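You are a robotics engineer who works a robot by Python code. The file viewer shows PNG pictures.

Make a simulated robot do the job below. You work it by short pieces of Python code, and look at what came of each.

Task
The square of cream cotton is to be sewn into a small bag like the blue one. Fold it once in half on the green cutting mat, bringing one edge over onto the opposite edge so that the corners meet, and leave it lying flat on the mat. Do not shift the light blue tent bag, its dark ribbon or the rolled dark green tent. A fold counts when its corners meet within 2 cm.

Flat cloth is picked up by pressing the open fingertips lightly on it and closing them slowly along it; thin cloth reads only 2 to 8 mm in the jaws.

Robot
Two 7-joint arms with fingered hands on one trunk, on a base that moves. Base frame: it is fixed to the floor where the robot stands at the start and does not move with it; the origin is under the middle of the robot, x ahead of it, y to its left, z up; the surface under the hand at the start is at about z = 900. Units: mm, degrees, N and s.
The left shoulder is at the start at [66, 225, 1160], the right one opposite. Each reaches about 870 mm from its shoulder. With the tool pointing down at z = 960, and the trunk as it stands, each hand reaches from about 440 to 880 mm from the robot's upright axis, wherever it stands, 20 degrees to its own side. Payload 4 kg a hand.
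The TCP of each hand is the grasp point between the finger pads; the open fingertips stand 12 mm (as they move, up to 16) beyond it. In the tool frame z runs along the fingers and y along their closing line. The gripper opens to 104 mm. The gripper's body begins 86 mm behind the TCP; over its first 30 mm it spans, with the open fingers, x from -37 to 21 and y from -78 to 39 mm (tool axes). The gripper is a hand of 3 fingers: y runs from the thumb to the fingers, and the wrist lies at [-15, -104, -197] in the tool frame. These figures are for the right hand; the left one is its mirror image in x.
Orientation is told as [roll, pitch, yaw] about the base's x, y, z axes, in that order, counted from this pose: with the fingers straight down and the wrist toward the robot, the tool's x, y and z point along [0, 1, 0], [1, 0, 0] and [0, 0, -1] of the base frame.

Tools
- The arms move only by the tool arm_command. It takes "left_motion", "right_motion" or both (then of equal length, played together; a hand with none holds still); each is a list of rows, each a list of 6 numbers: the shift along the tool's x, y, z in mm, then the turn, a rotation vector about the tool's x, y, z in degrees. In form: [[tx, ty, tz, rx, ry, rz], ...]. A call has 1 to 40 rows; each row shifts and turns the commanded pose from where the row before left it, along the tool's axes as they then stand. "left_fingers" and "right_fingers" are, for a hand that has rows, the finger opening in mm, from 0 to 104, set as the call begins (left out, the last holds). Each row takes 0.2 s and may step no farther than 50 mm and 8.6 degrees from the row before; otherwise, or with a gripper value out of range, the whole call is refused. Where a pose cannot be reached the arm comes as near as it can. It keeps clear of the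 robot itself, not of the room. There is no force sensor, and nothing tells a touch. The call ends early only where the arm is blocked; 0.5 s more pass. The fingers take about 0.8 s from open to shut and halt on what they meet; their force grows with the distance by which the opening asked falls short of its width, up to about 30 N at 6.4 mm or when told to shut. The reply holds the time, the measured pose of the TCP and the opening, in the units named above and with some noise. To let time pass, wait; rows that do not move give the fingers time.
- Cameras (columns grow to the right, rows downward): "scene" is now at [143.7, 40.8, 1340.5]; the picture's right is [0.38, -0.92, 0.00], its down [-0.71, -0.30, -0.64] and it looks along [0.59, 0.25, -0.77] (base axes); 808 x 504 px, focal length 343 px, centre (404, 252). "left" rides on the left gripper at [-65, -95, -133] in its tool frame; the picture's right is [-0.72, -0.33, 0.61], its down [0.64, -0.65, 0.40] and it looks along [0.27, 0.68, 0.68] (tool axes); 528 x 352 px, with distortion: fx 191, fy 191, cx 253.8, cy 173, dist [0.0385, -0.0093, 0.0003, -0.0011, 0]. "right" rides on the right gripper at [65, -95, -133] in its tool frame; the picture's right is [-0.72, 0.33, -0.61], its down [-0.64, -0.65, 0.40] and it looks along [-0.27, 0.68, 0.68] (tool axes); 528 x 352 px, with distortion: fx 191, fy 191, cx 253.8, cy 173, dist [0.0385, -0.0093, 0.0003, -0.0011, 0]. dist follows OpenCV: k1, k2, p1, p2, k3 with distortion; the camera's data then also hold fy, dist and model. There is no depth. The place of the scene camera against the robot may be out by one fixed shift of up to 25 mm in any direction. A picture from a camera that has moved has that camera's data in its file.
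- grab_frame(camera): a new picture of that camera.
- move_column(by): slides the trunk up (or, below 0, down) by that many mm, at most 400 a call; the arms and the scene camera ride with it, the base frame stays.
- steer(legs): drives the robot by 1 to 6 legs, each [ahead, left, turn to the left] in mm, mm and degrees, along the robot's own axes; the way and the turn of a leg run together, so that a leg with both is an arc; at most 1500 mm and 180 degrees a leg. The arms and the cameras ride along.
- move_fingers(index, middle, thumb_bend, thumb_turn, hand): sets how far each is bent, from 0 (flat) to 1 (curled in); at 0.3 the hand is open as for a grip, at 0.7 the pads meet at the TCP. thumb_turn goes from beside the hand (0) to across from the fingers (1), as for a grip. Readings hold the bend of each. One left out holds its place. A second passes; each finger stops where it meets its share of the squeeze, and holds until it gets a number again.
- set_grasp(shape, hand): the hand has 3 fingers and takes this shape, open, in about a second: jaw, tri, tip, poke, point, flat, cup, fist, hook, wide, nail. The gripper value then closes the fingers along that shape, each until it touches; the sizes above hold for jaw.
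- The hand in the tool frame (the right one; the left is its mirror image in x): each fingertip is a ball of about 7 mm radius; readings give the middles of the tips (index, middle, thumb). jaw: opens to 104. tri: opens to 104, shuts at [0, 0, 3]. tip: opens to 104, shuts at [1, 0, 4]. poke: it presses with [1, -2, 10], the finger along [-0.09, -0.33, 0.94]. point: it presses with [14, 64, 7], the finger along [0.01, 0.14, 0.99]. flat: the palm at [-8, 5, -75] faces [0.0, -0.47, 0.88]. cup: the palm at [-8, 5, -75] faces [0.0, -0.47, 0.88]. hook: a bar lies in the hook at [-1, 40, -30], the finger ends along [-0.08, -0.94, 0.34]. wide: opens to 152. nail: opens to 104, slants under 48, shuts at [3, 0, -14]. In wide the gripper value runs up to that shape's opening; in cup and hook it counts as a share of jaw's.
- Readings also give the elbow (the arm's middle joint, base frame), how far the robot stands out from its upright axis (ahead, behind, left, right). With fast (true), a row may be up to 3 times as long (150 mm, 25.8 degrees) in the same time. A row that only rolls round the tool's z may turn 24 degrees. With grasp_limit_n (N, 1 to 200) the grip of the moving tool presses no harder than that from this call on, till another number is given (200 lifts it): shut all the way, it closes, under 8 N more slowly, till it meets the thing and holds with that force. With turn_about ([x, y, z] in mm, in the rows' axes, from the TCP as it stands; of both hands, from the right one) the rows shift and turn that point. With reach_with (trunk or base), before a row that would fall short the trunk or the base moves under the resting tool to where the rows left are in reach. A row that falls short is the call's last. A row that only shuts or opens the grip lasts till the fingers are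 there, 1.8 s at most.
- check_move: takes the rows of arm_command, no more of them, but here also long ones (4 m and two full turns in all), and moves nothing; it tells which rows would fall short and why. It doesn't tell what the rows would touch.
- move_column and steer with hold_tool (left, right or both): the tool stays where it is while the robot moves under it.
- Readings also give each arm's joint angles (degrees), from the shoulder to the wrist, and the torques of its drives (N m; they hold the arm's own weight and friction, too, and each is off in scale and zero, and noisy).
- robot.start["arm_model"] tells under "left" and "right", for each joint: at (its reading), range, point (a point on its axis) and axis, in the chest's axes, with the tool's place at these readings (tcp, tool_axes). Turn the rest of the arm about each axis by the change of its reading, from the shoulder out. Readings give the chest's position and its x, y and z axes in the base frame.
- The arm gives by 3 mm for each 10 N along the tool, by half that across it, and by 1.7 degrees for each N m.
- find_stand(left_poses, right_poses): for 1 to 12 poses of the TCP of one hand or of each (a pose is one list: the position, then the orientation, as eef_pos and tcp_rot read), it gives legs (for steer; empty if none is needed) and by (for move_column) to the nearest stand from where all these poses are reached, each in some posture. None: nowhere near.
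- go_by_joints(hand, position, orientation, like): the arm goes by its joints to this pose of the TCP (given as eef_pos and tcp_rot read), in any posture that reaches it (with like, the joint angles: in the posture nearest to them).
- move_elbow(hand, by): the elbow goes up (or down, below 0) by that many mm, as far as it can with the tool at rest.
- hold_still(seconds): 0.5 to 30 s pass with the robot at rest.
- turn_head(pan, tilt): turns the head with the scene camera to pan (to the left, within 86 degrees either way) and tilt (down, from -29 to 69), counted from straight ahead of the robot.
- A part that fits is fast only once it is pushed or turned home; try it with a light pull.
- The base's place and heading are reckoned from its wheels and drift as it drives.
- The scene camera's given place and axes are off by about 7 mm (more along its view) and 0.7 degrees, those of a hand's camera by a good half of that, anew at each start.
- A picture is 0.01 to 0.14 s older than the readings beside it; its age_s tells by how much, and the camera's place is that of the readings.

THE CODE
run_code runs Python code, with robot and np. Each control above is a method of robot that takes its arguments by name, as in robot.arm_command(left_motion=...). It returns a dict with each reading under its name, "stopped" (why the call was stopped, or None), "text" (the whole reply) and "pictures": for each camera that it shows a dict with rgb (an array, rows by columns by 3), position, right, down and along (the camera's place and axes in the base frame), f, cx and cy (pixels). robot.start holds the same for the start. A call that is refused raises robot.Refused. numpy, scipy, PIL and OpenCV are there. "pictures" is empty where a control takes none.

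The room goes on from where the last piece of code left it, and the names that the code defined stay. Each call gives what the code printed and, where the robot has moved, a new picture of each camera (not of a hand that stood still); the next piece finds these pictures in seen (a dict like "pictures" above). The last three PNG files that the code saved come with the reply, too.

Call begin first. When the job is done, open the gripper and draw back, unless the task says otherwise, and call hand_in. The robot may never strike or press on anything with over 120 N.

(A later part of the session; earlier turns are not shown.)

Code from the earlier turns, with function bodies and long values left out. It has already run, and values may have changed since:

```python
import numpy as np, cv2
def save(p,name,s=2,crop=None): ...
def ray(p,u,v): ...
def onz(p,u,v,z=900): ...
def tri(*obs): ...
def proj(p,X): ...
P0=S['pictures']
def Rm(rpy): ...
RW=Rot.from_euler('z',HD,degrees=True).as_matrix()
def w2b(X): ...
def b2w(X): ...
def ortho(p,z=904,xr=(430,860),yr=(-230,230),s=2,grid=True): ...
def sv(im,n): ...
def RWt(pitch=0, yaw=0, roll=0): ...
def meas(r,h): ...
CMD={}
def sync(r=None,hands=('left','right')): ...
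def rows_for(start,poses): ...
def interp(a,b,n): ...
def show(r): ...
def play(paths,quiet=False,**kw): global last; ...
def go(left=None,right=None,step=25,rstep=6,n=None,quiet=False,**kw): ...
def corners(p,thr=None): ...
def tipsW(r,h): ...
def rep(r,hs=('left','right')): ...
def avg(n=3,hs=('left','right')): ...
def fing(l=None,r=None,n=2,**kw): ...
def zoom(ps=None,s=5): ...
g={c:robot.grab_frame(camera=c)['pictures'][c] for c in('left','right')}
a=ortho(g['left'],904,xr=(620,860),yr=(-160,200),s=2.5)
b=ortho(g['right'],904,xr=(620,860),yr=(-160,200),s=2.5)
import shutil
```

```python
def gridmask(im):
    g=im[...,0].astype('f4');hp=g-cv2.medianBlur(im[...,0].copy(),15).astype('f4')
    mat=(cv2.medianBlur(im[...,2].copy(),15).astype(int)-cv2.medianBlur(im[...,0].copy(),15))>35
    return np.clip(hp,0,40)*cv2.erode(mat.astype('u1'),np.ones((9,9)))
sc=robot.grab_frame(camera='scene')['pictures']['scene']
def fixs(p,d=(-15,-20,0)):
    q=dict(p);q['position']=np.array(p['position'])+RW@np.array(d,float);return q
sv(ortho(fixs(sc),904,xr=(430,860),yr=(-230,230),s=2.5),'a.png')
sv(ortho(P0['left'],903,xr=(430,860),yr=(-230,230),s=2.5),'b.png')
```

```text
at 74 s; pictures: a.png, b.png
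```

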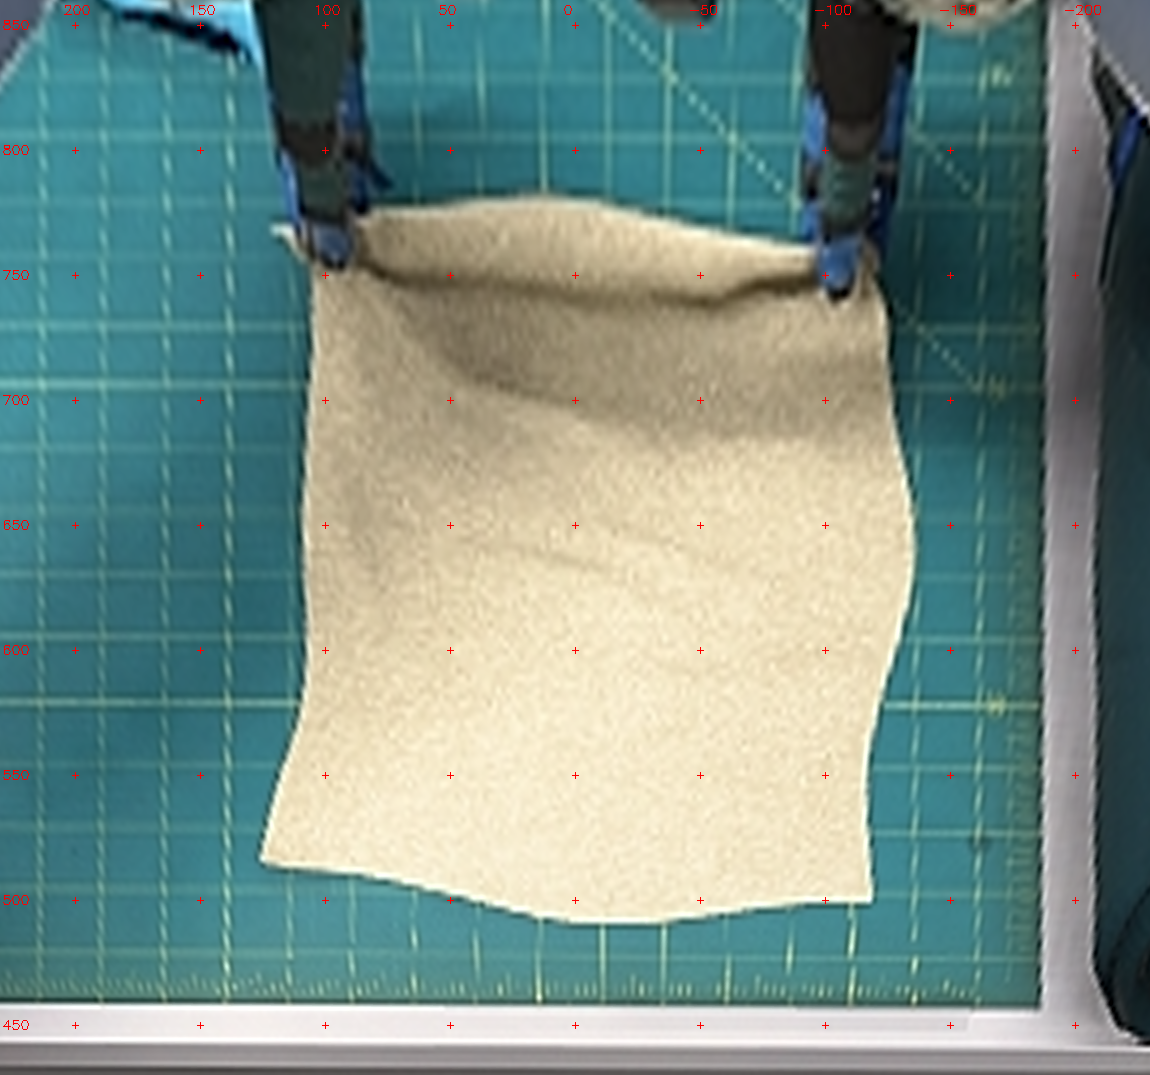

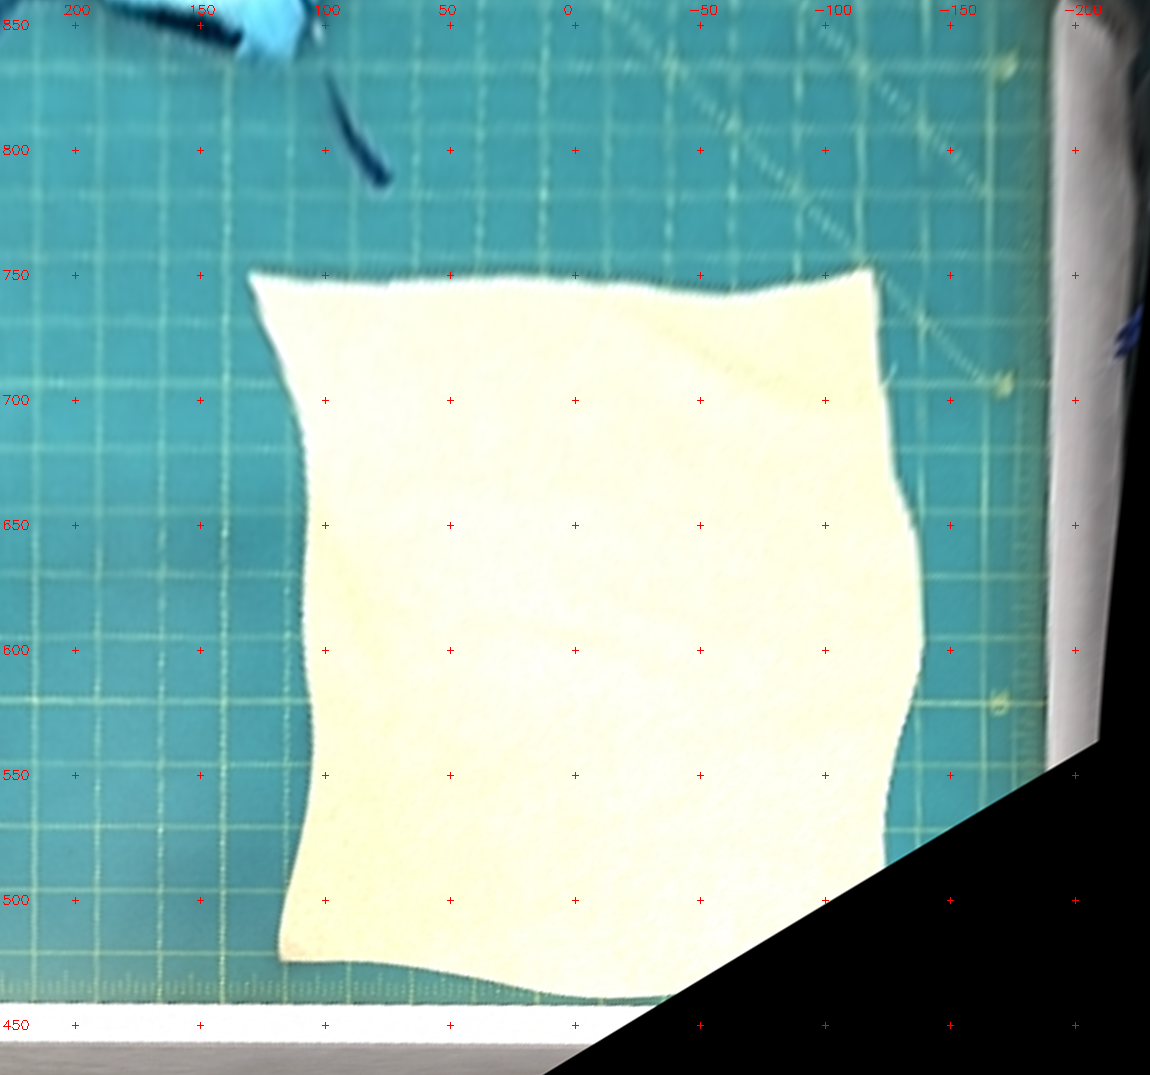

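```python
LP=[([700,95,959],6),([672,96,973],14),([640,96,975],22),([610,97,965],30),([586,97,945],38),([572,97,924],42)]
RP=[([687,-100,968],6),([656,-101,983],14),([621,-102,984],22),([587,-103,972],30),([558,-104,950],38),([541,-104,927],42)]
def chain(h,wps,k=4):
    cur=CMD[h];out=[]
    for p,a in wps:
        t=(np.array(p,float),RWt(a) if np.isscalar(a) else RWt(*a));out+=interp(cur,t,k);cur=t
    return out
print(robot.check_move(left_motion=rows_for(CMD['left'],chain('left',LP)),right_motion=rows_for(CMD['right'],chain('right',RP)))['text'])
r=play({'left':chain('left',LP[:3],5),'right':chain('right',RP[:3],5)})
print(b2w(r['right_elbow']))
def sview(name='a.png',z=904,xr=(430,800),yr=(-200,200),s=2.5):
    global sc
    sc=robot.grab_frame(camera='scene')['pictures']['scene'];sv(ortho(fixs(sc),z,xr=xr,yr=yr,s=s),name)
sview()
```

```text
every row is in reach
left fingertips at the last pose, as now bent (base frame): [[483.0, 340.0, 928.0], [478.0, 357.0, 928.0], [473.0, 346.0, 923.0]]
right fingertips at the last pose, as now bent (base frame): [[484.0, 154.0, 925.0], [485.0, 135.0, 923.0], [477.0, 146.0, 919.0]]
left pos [638.9  93.3 976.2] err [-1.1 -2.7  1.2] rpy [  0.1 -22.   -0.2] w 0.0 tips [[-6.7, 6.5, 4.1], [10.0, 3.9, 1.8], [1.4, -3.5, 2.0]]
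right pos [ 622.5 -101.7  984.6] err [1.5 0.3 0.6] rpy [ -0.  -22.2   0.4] w 0.2 tips [[7.3, 3.8, 4.5], [-12.4, 1.3, 5.1], [-0.5, -6.0, 3.3]]
[ 311.4 -404.  1082.3]
at 79 s; pictures: scene, right, left, a.png
```

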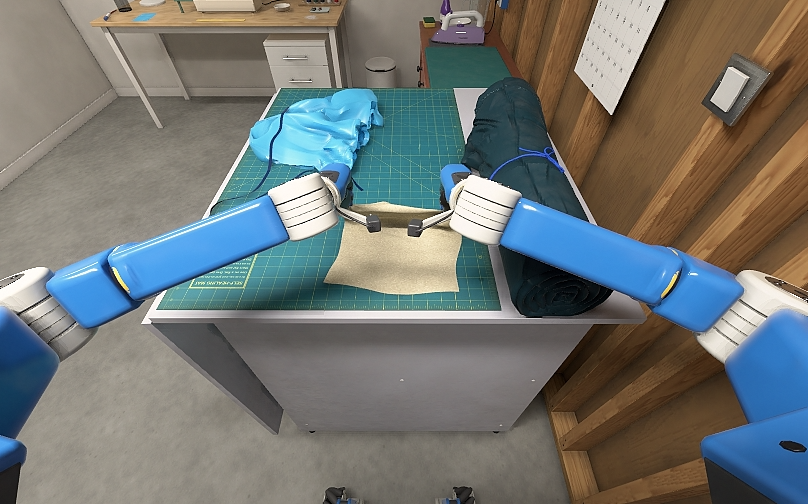

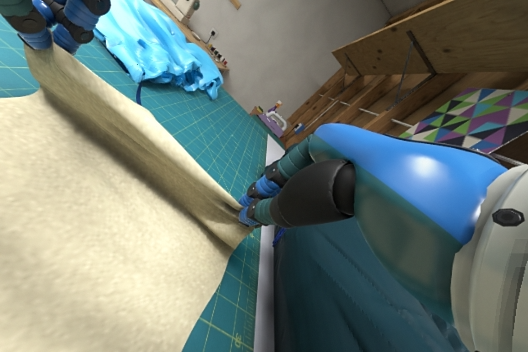

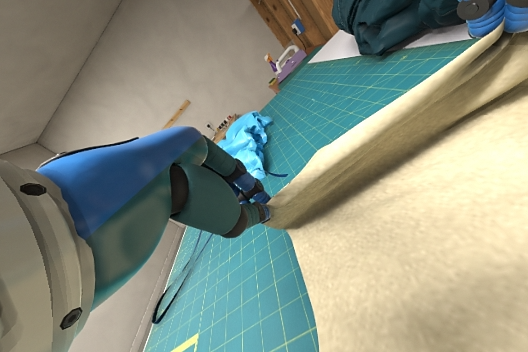

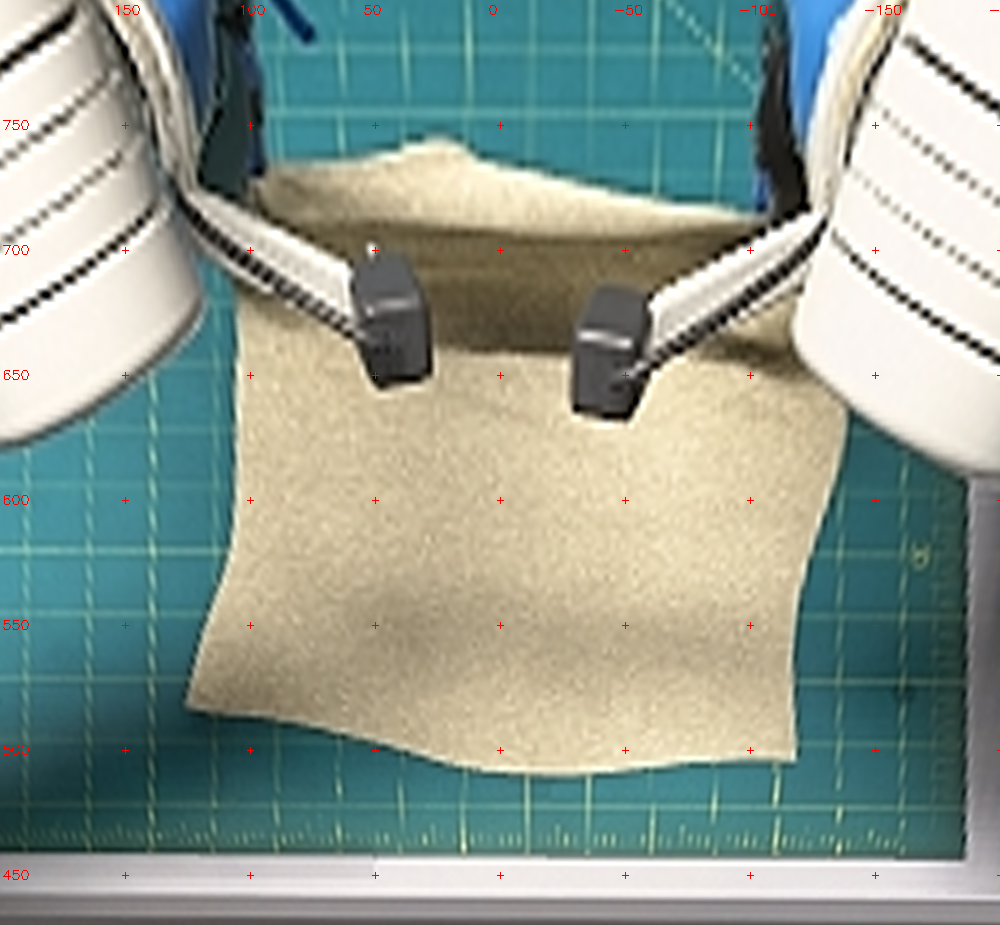

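```python
r=play({'left':chain('left',LP[3:4],5),'right':chain('right',RP[3:4],5)})
print(b2w(r['right_elbow']),r['stands out'])
if b2w(r['right_elbow'])[1]>-450:
    r=play({'left':chain('left',LP[4:5],5),'right':chain('right',RP[4:5],5)})
    print(b2w(r['right_elbow']),r['stands out'])
sview()
def hv(s=2.2):
    global g
    g={c:robot.grab_frame(camera=c)['pictures'][c] for c in('left','right')}
    save(g['left'],'l.png',s);save(g['right'],'r.png',s)
hv()
```

```text
left pos [607.4  92.2 967.8] err [-2.6 -4.8  2.8] rpy [ -0.3 -30.    0.1] w 0.0 tips [[-6.7, 6.5, 4.1], [10.0, 3.9, 1.8], [1.4, -3.5, 2.0]]
right pos [ 588.7 -102.4  971.9] err [ 1.7  0.6 -0.1] rpy [  0.1 -30.    0.3] w 0.2 tips [[7.3, 3.8, 4.5], [-12.4, 1.3, 5.1], [-0.1, -5.8, 5.1]]
[ 281.5 -418.3 1060.8] [634.0, 345.0, 478.0, 490.0]
left pos [583.7  92.4 946.9] err [-2.3 -4.6  1.9] rpy [ -0.4 -37.9   0. ] w 0.0 tips [[-6.7, 6.5, 4.1], [10.0, 3.9, 1.8], [1.4, -3.5, 2.0]]
right pos [ 558.6 -103.2  950.2] err [0.6 0.8 0.2] rpy [  0.2 -38.1   0.1] w 0.2 tips [[6.7, 3.1, 3.2], [-12.4, 1.3, 5.1], [-0.4, -7.0, 5.0]]
[ 250.8 -423.7 1034.4] [605.0, 345.0, 482.0, 495.0]
at 86 s; pictures: scene, right, left, a.png, l.png, r.png
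```

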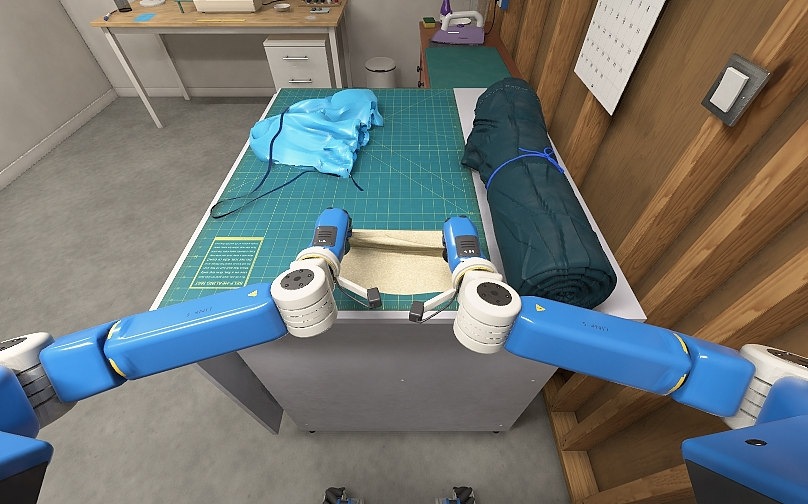

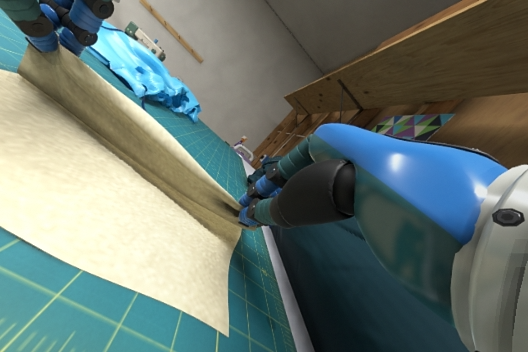

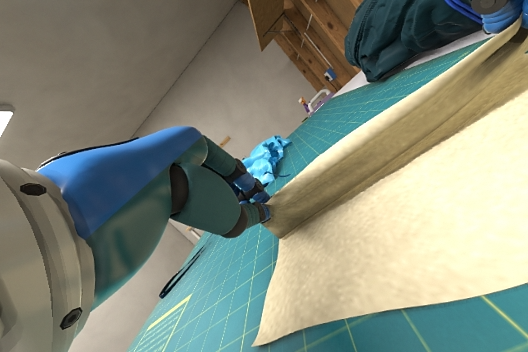

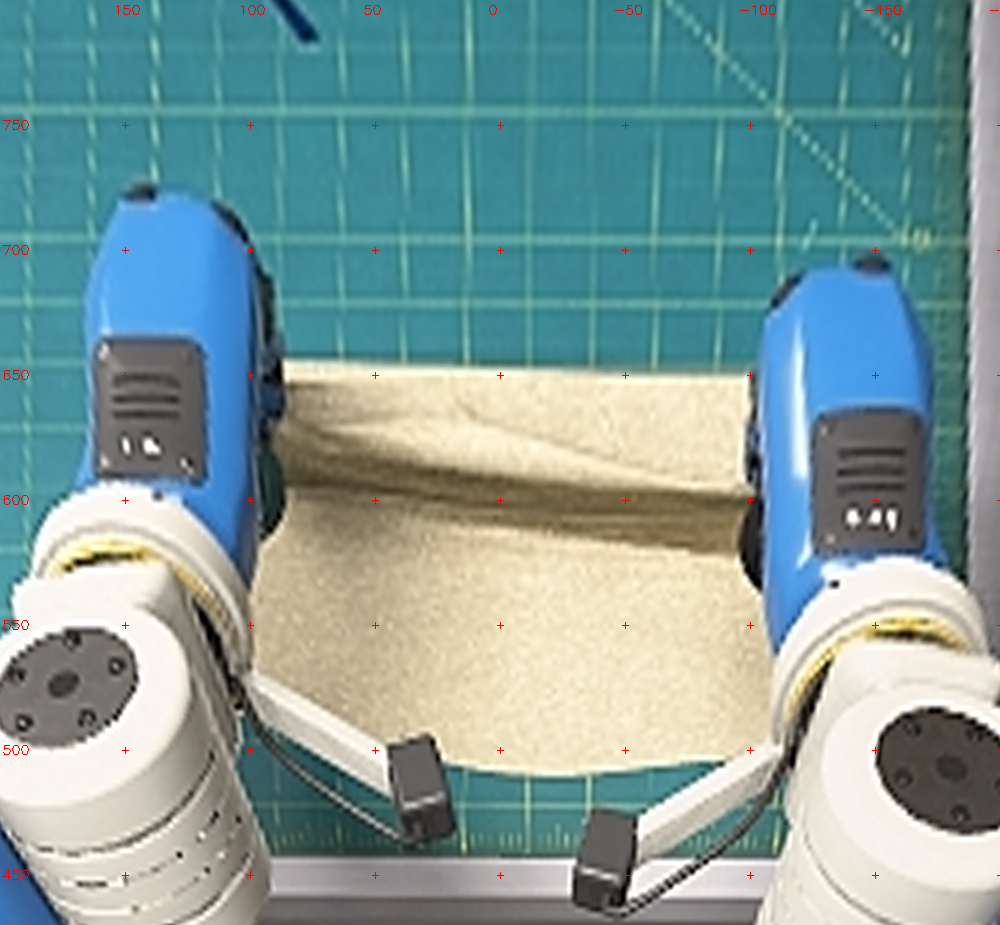

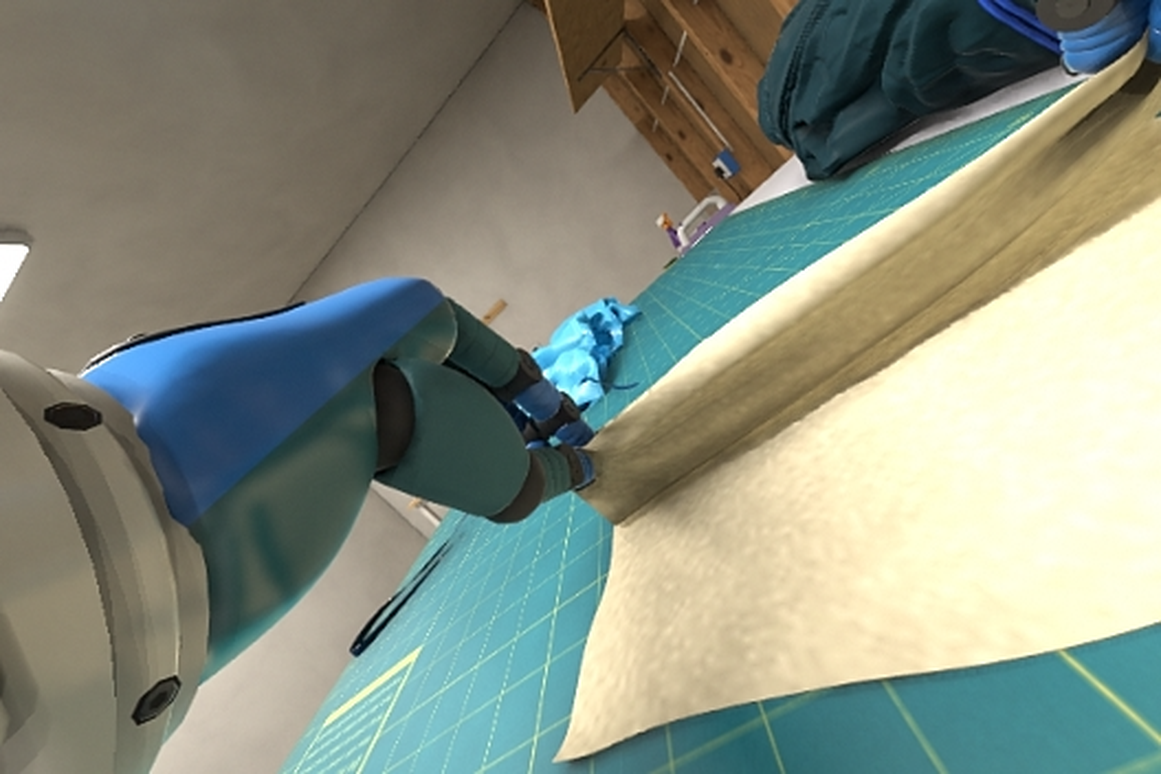

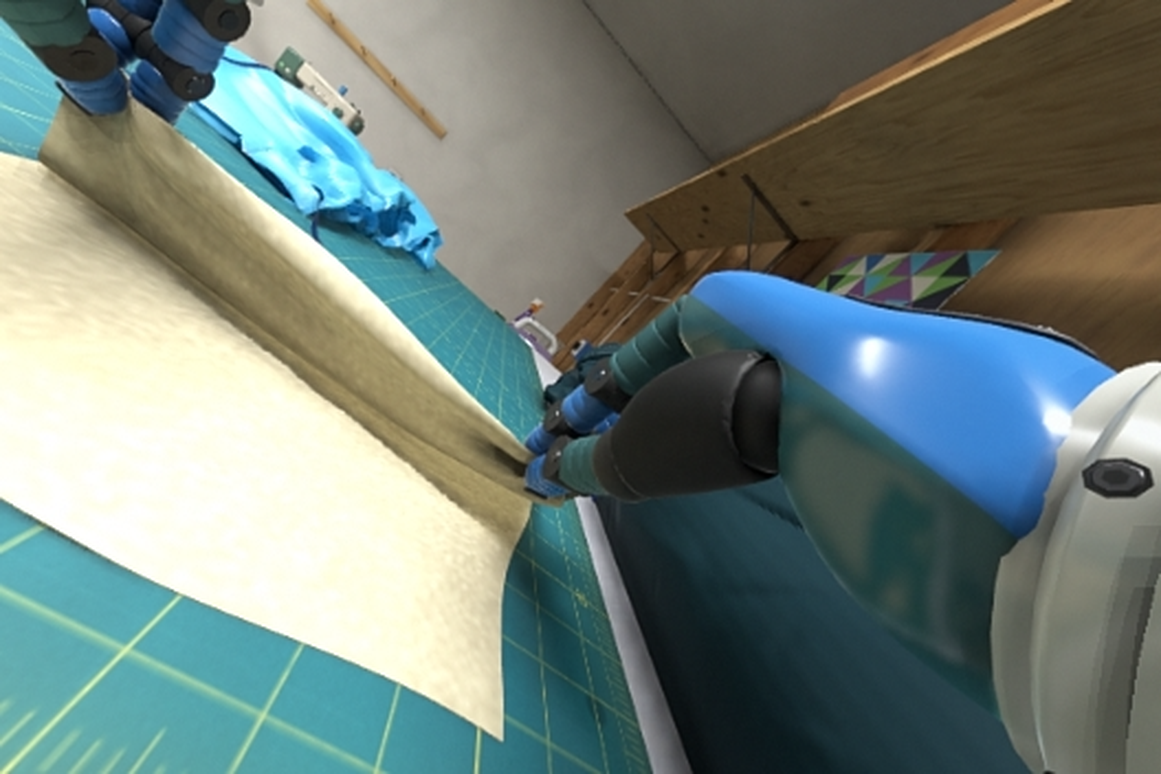

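```python
r=play({'left':chain('left',[([571,100,922],42)],8),'right':chain('right',[([538,-105,924],42)],8)})
print(b2w(r['right_elbow']),r['stands out'])
sview();hv()
```

```text
left pos [567.8  94.8 924.7] err [-3.2 -5.2  2.7] rpy [ -0.4 -41.9   0.2] w 0.0 tips [[-6.7, 6.5, 4.1], [10.0, 3.9, 1.8], [1.4, -3.5, 2.0]]
right pos [ 540.2 -101.6  923.3] err [ 2.2  3.4 -0.7] rpy [  0.2 -41.9   0.3] w 0.2 tips [[6.4, 3.9, 4.6], [-12.4, 1.3, 5.1], [0.3, -6.3, 4.9]]
[ 227.  -423.4 1020. ] [587.0, 345.0, 483.0, 495.0]
at 92 s; pictures: scene, right, left, a.png, l.png, r.png
```

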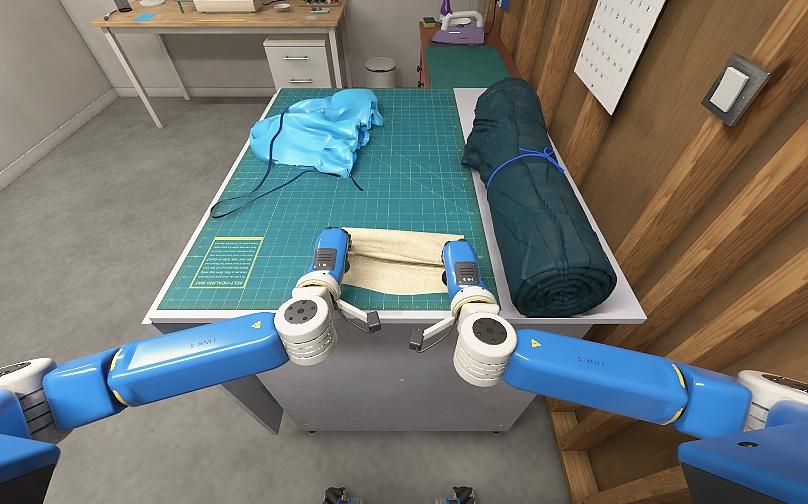

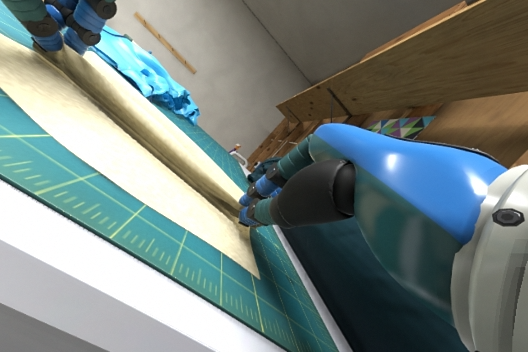

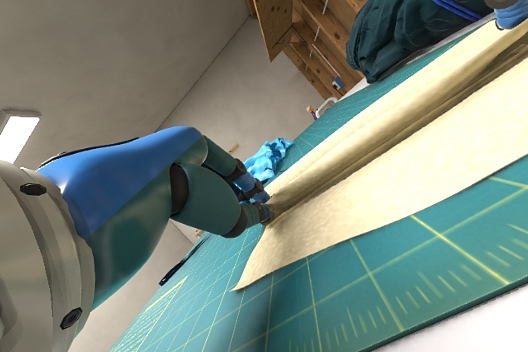

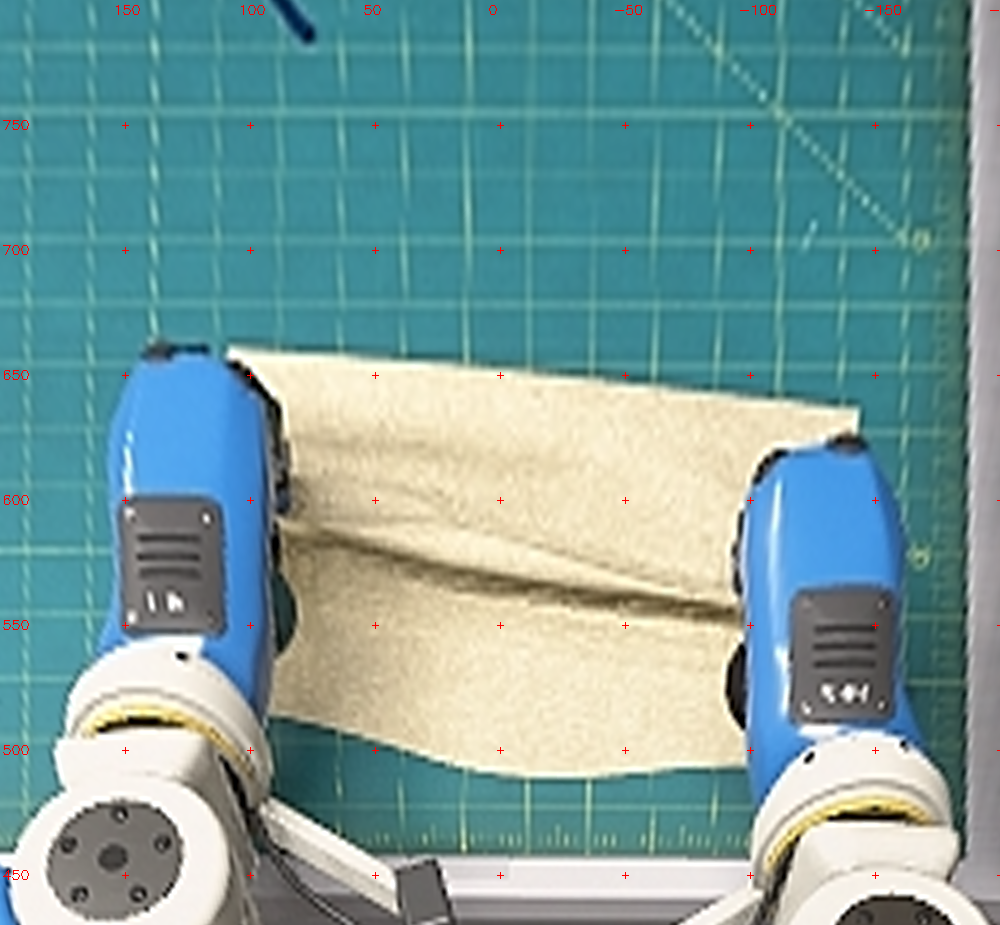

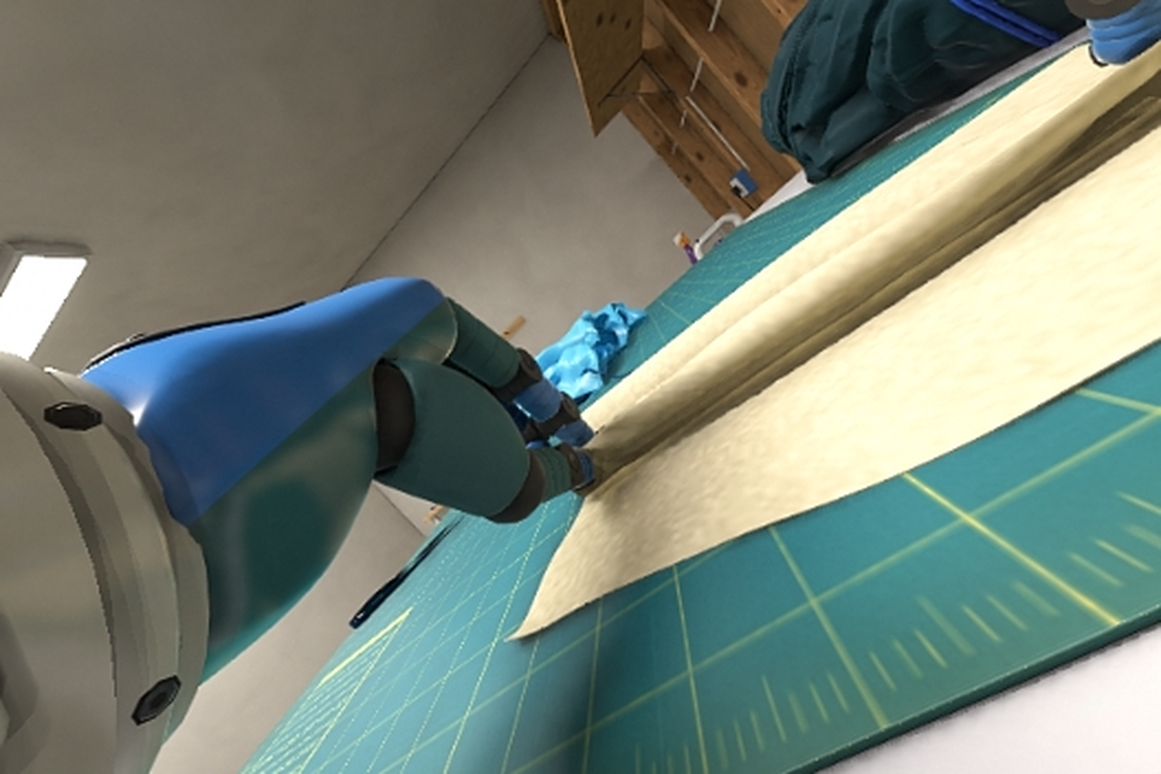

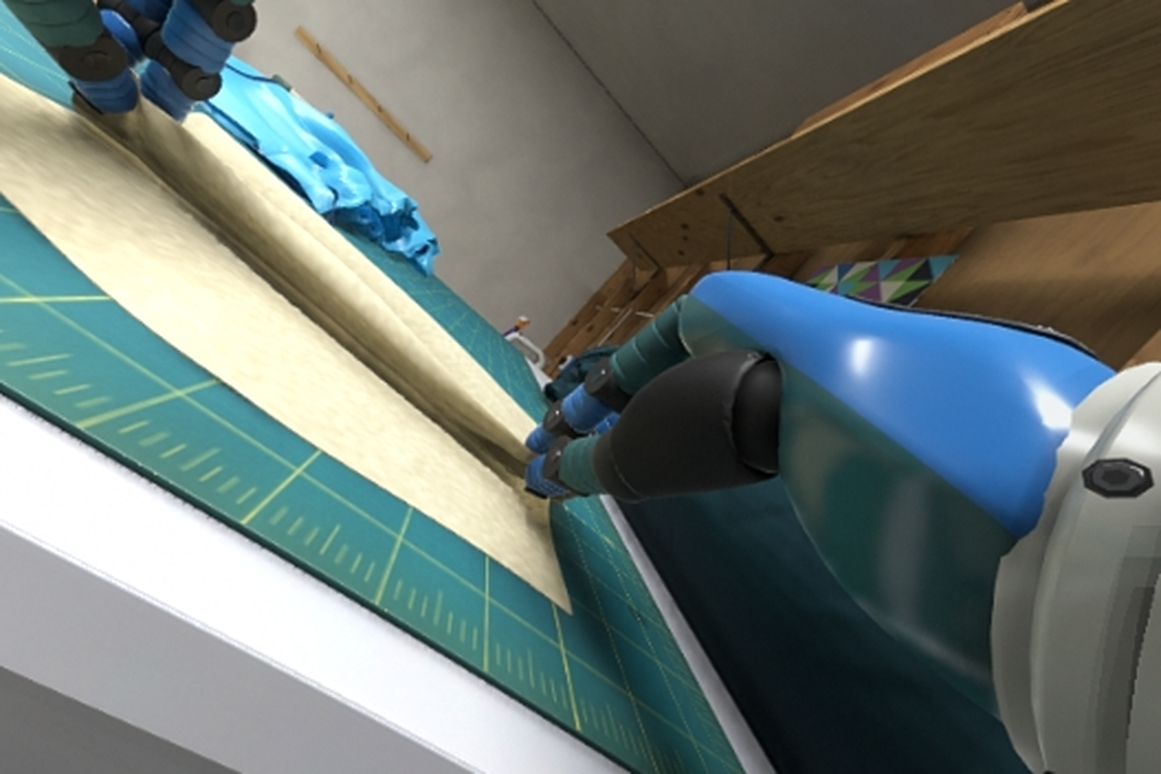

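```python
r=go(left=[560,101,921],right=[536,-107,924],n=8)
sview('b.png')
for w in (8,14,20):
    r=fing(w,w,n=3)
show(r)
sview();zoom()
```

```text
left pos [558.6  94.  924.5] err [-1.4 -7.   3.5] rpy [ -0.5 -41.8   0.2] w 0.0 tips [[-6.7, 6.5, 4.1], [10.0, 3.9, 1.8], [1.4, -3.5, 2.0]]
right pos [ 536.7 -105.5  924. ] err [0.7 1.5 0. ] rpy [  0.2 -41.9   0.3] w 0.2 tips [[6.4, 3.9, 4.6], [-11.8, 0.2, 4.9], [0.3, -6.3, 4.9]]
left pos [558.5  99.2 925.4] err [-1.5 -1.8  4.4] rpy [ -0.2 -41.9   0.4] w 19.6 tips [[-6.4, 17.6, 4.4], [10.7, 16.9, 4.2], [-0.5, -16.7, 3.6]]
right pos [ 537.  -106.5  925.1] err [1.  0.5 1.1] rpy [ -0.1 -41.8   0.3] w 21.0 tips [[5.8, 17.4, 3.3], [-11.3, 16.6, 3.3], [0.2, -17.8, 2.6]]
at 98 s; pictures: scene, right, left, b.png, a.png, z.png
```

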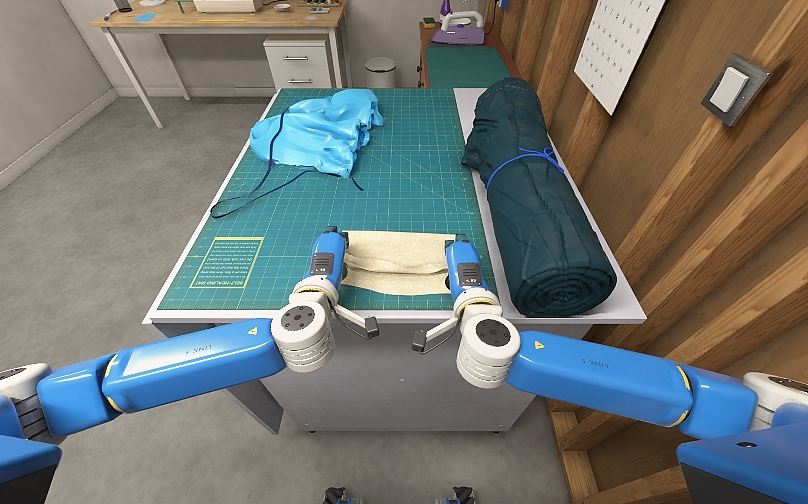

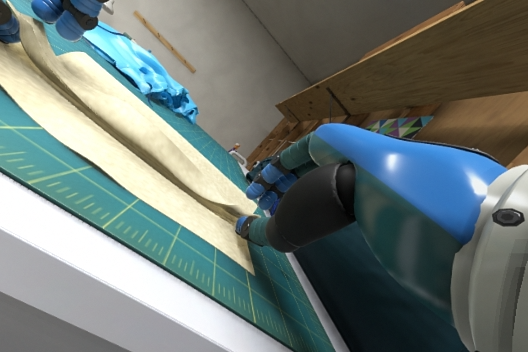

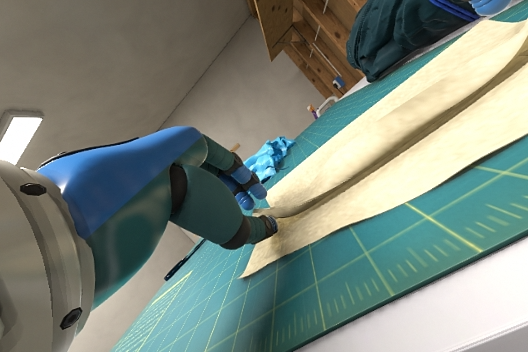

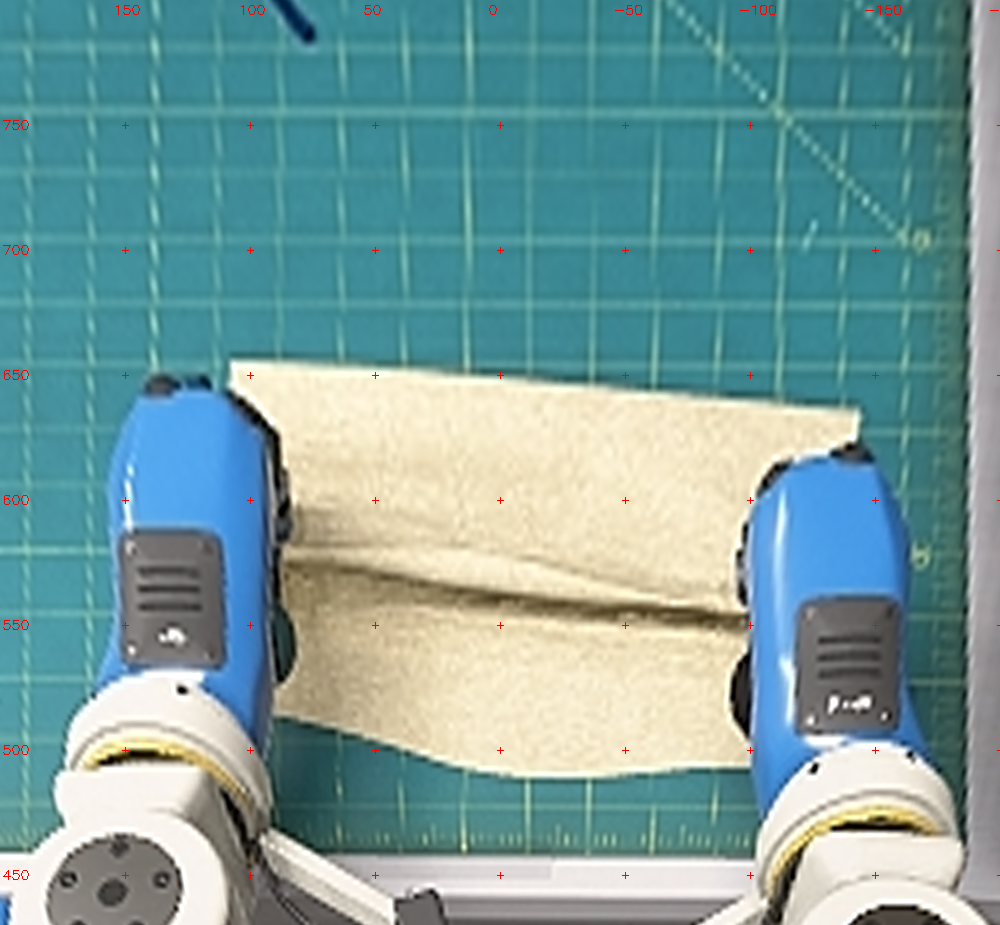

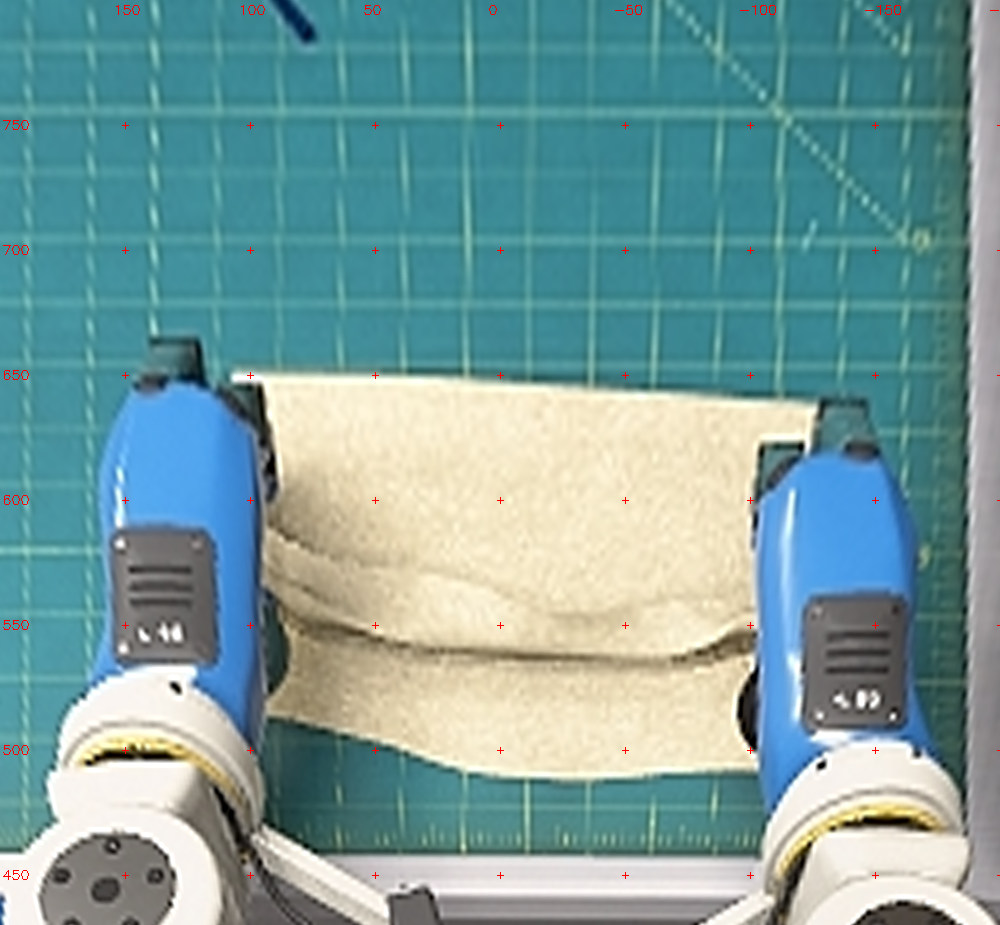

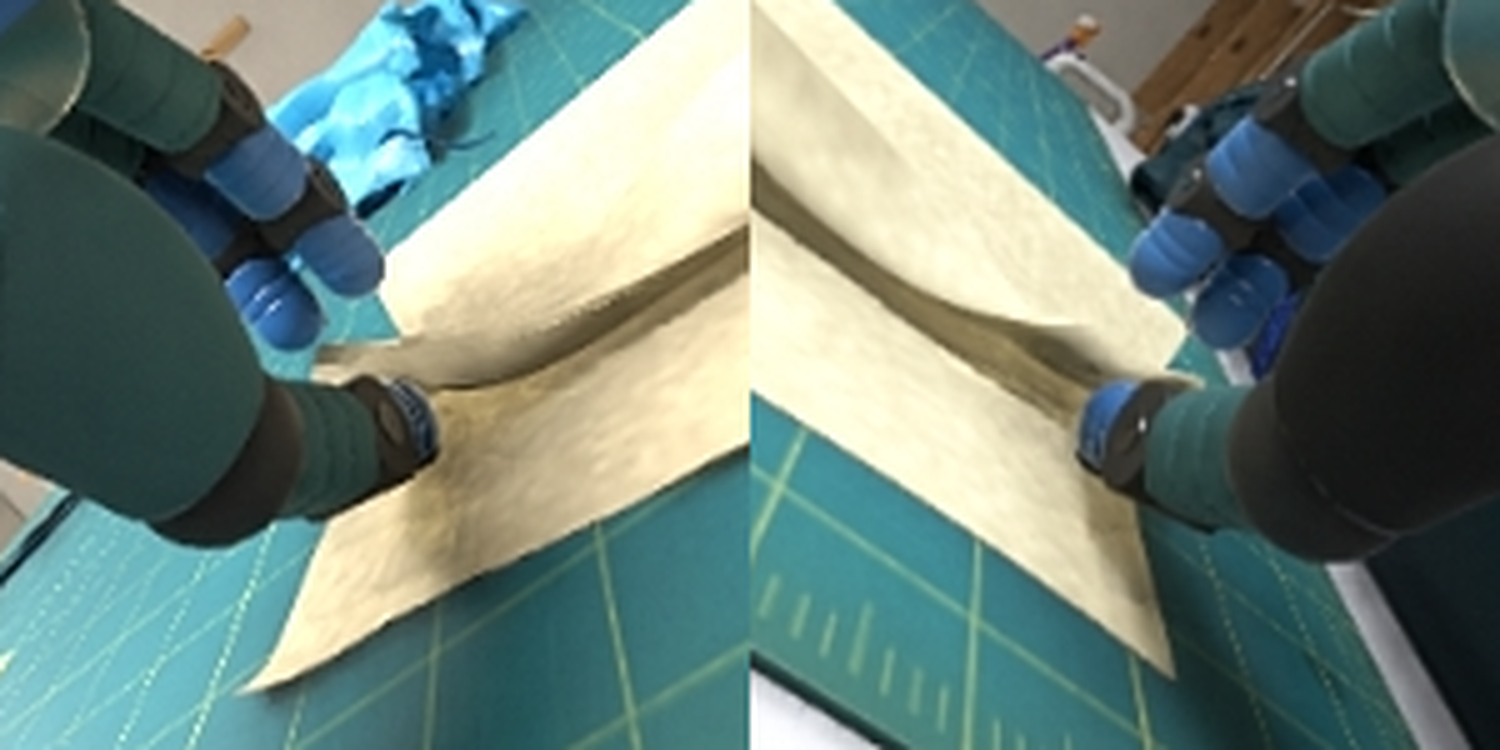

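```python
r=go(left=[559,101,924],right=[535,-107,927],n=2,quiet=True)
r=go(left=[535,101,925],right=[513,-107,928],n=10)
zoom();shutil.copy('z.png','y.png')
r=go(left=[500,101,927],right=[480,-107,930],n=10)
print(b2w(r['right_elbow']),r['stands out'])
sview();zoom()
```

```text
left pos [535.3  97.8 926.3] err [ 0.3 -3.2  1.3] rpy [ -0.2 -41.8   0.2] w 20.5 tips [[-6.4, 17.6, 4.4], [10.7, 16.9, 4.2], [-0.2, -17.8, 3.7]]
right pos [ 515.1 -106.5  926.4] err [ 2.1  0.5 -1.6] rpy [ -0.1 -41.9   0.4] w 21.0 tips [[5.8, 17.4, 3.3], [-11.3, 16.6, 3.3], [0.3, -18.1, 2.8]]
left pos [497.5  98.8 930.1] err [-2.5 -2.2  3.1] rpy [ -0.1 -41.8   0.2] w 20.5 tips [[-6.4, 17.6, 4.4], [10.7, 16.9, 4.2], [-0.2, -17.8, 3.7]]
right pos [ 481.3 -107.1  928. ] err [ 1.3 -0.1 -2. ] rpy [ -0.1 -41.8   0.3] w 21.0 tips [[5.8, 17.4, 3.3], [-11.3, 16.6, 3.3], [0.3, -18.1, 2.8]]
[ 201.5 -437.3 1014.9] [526.0, 345.0, 496.0, 507.0]
at 104 s; pictures: scene, right, left, y.png, a.png, z.png
```

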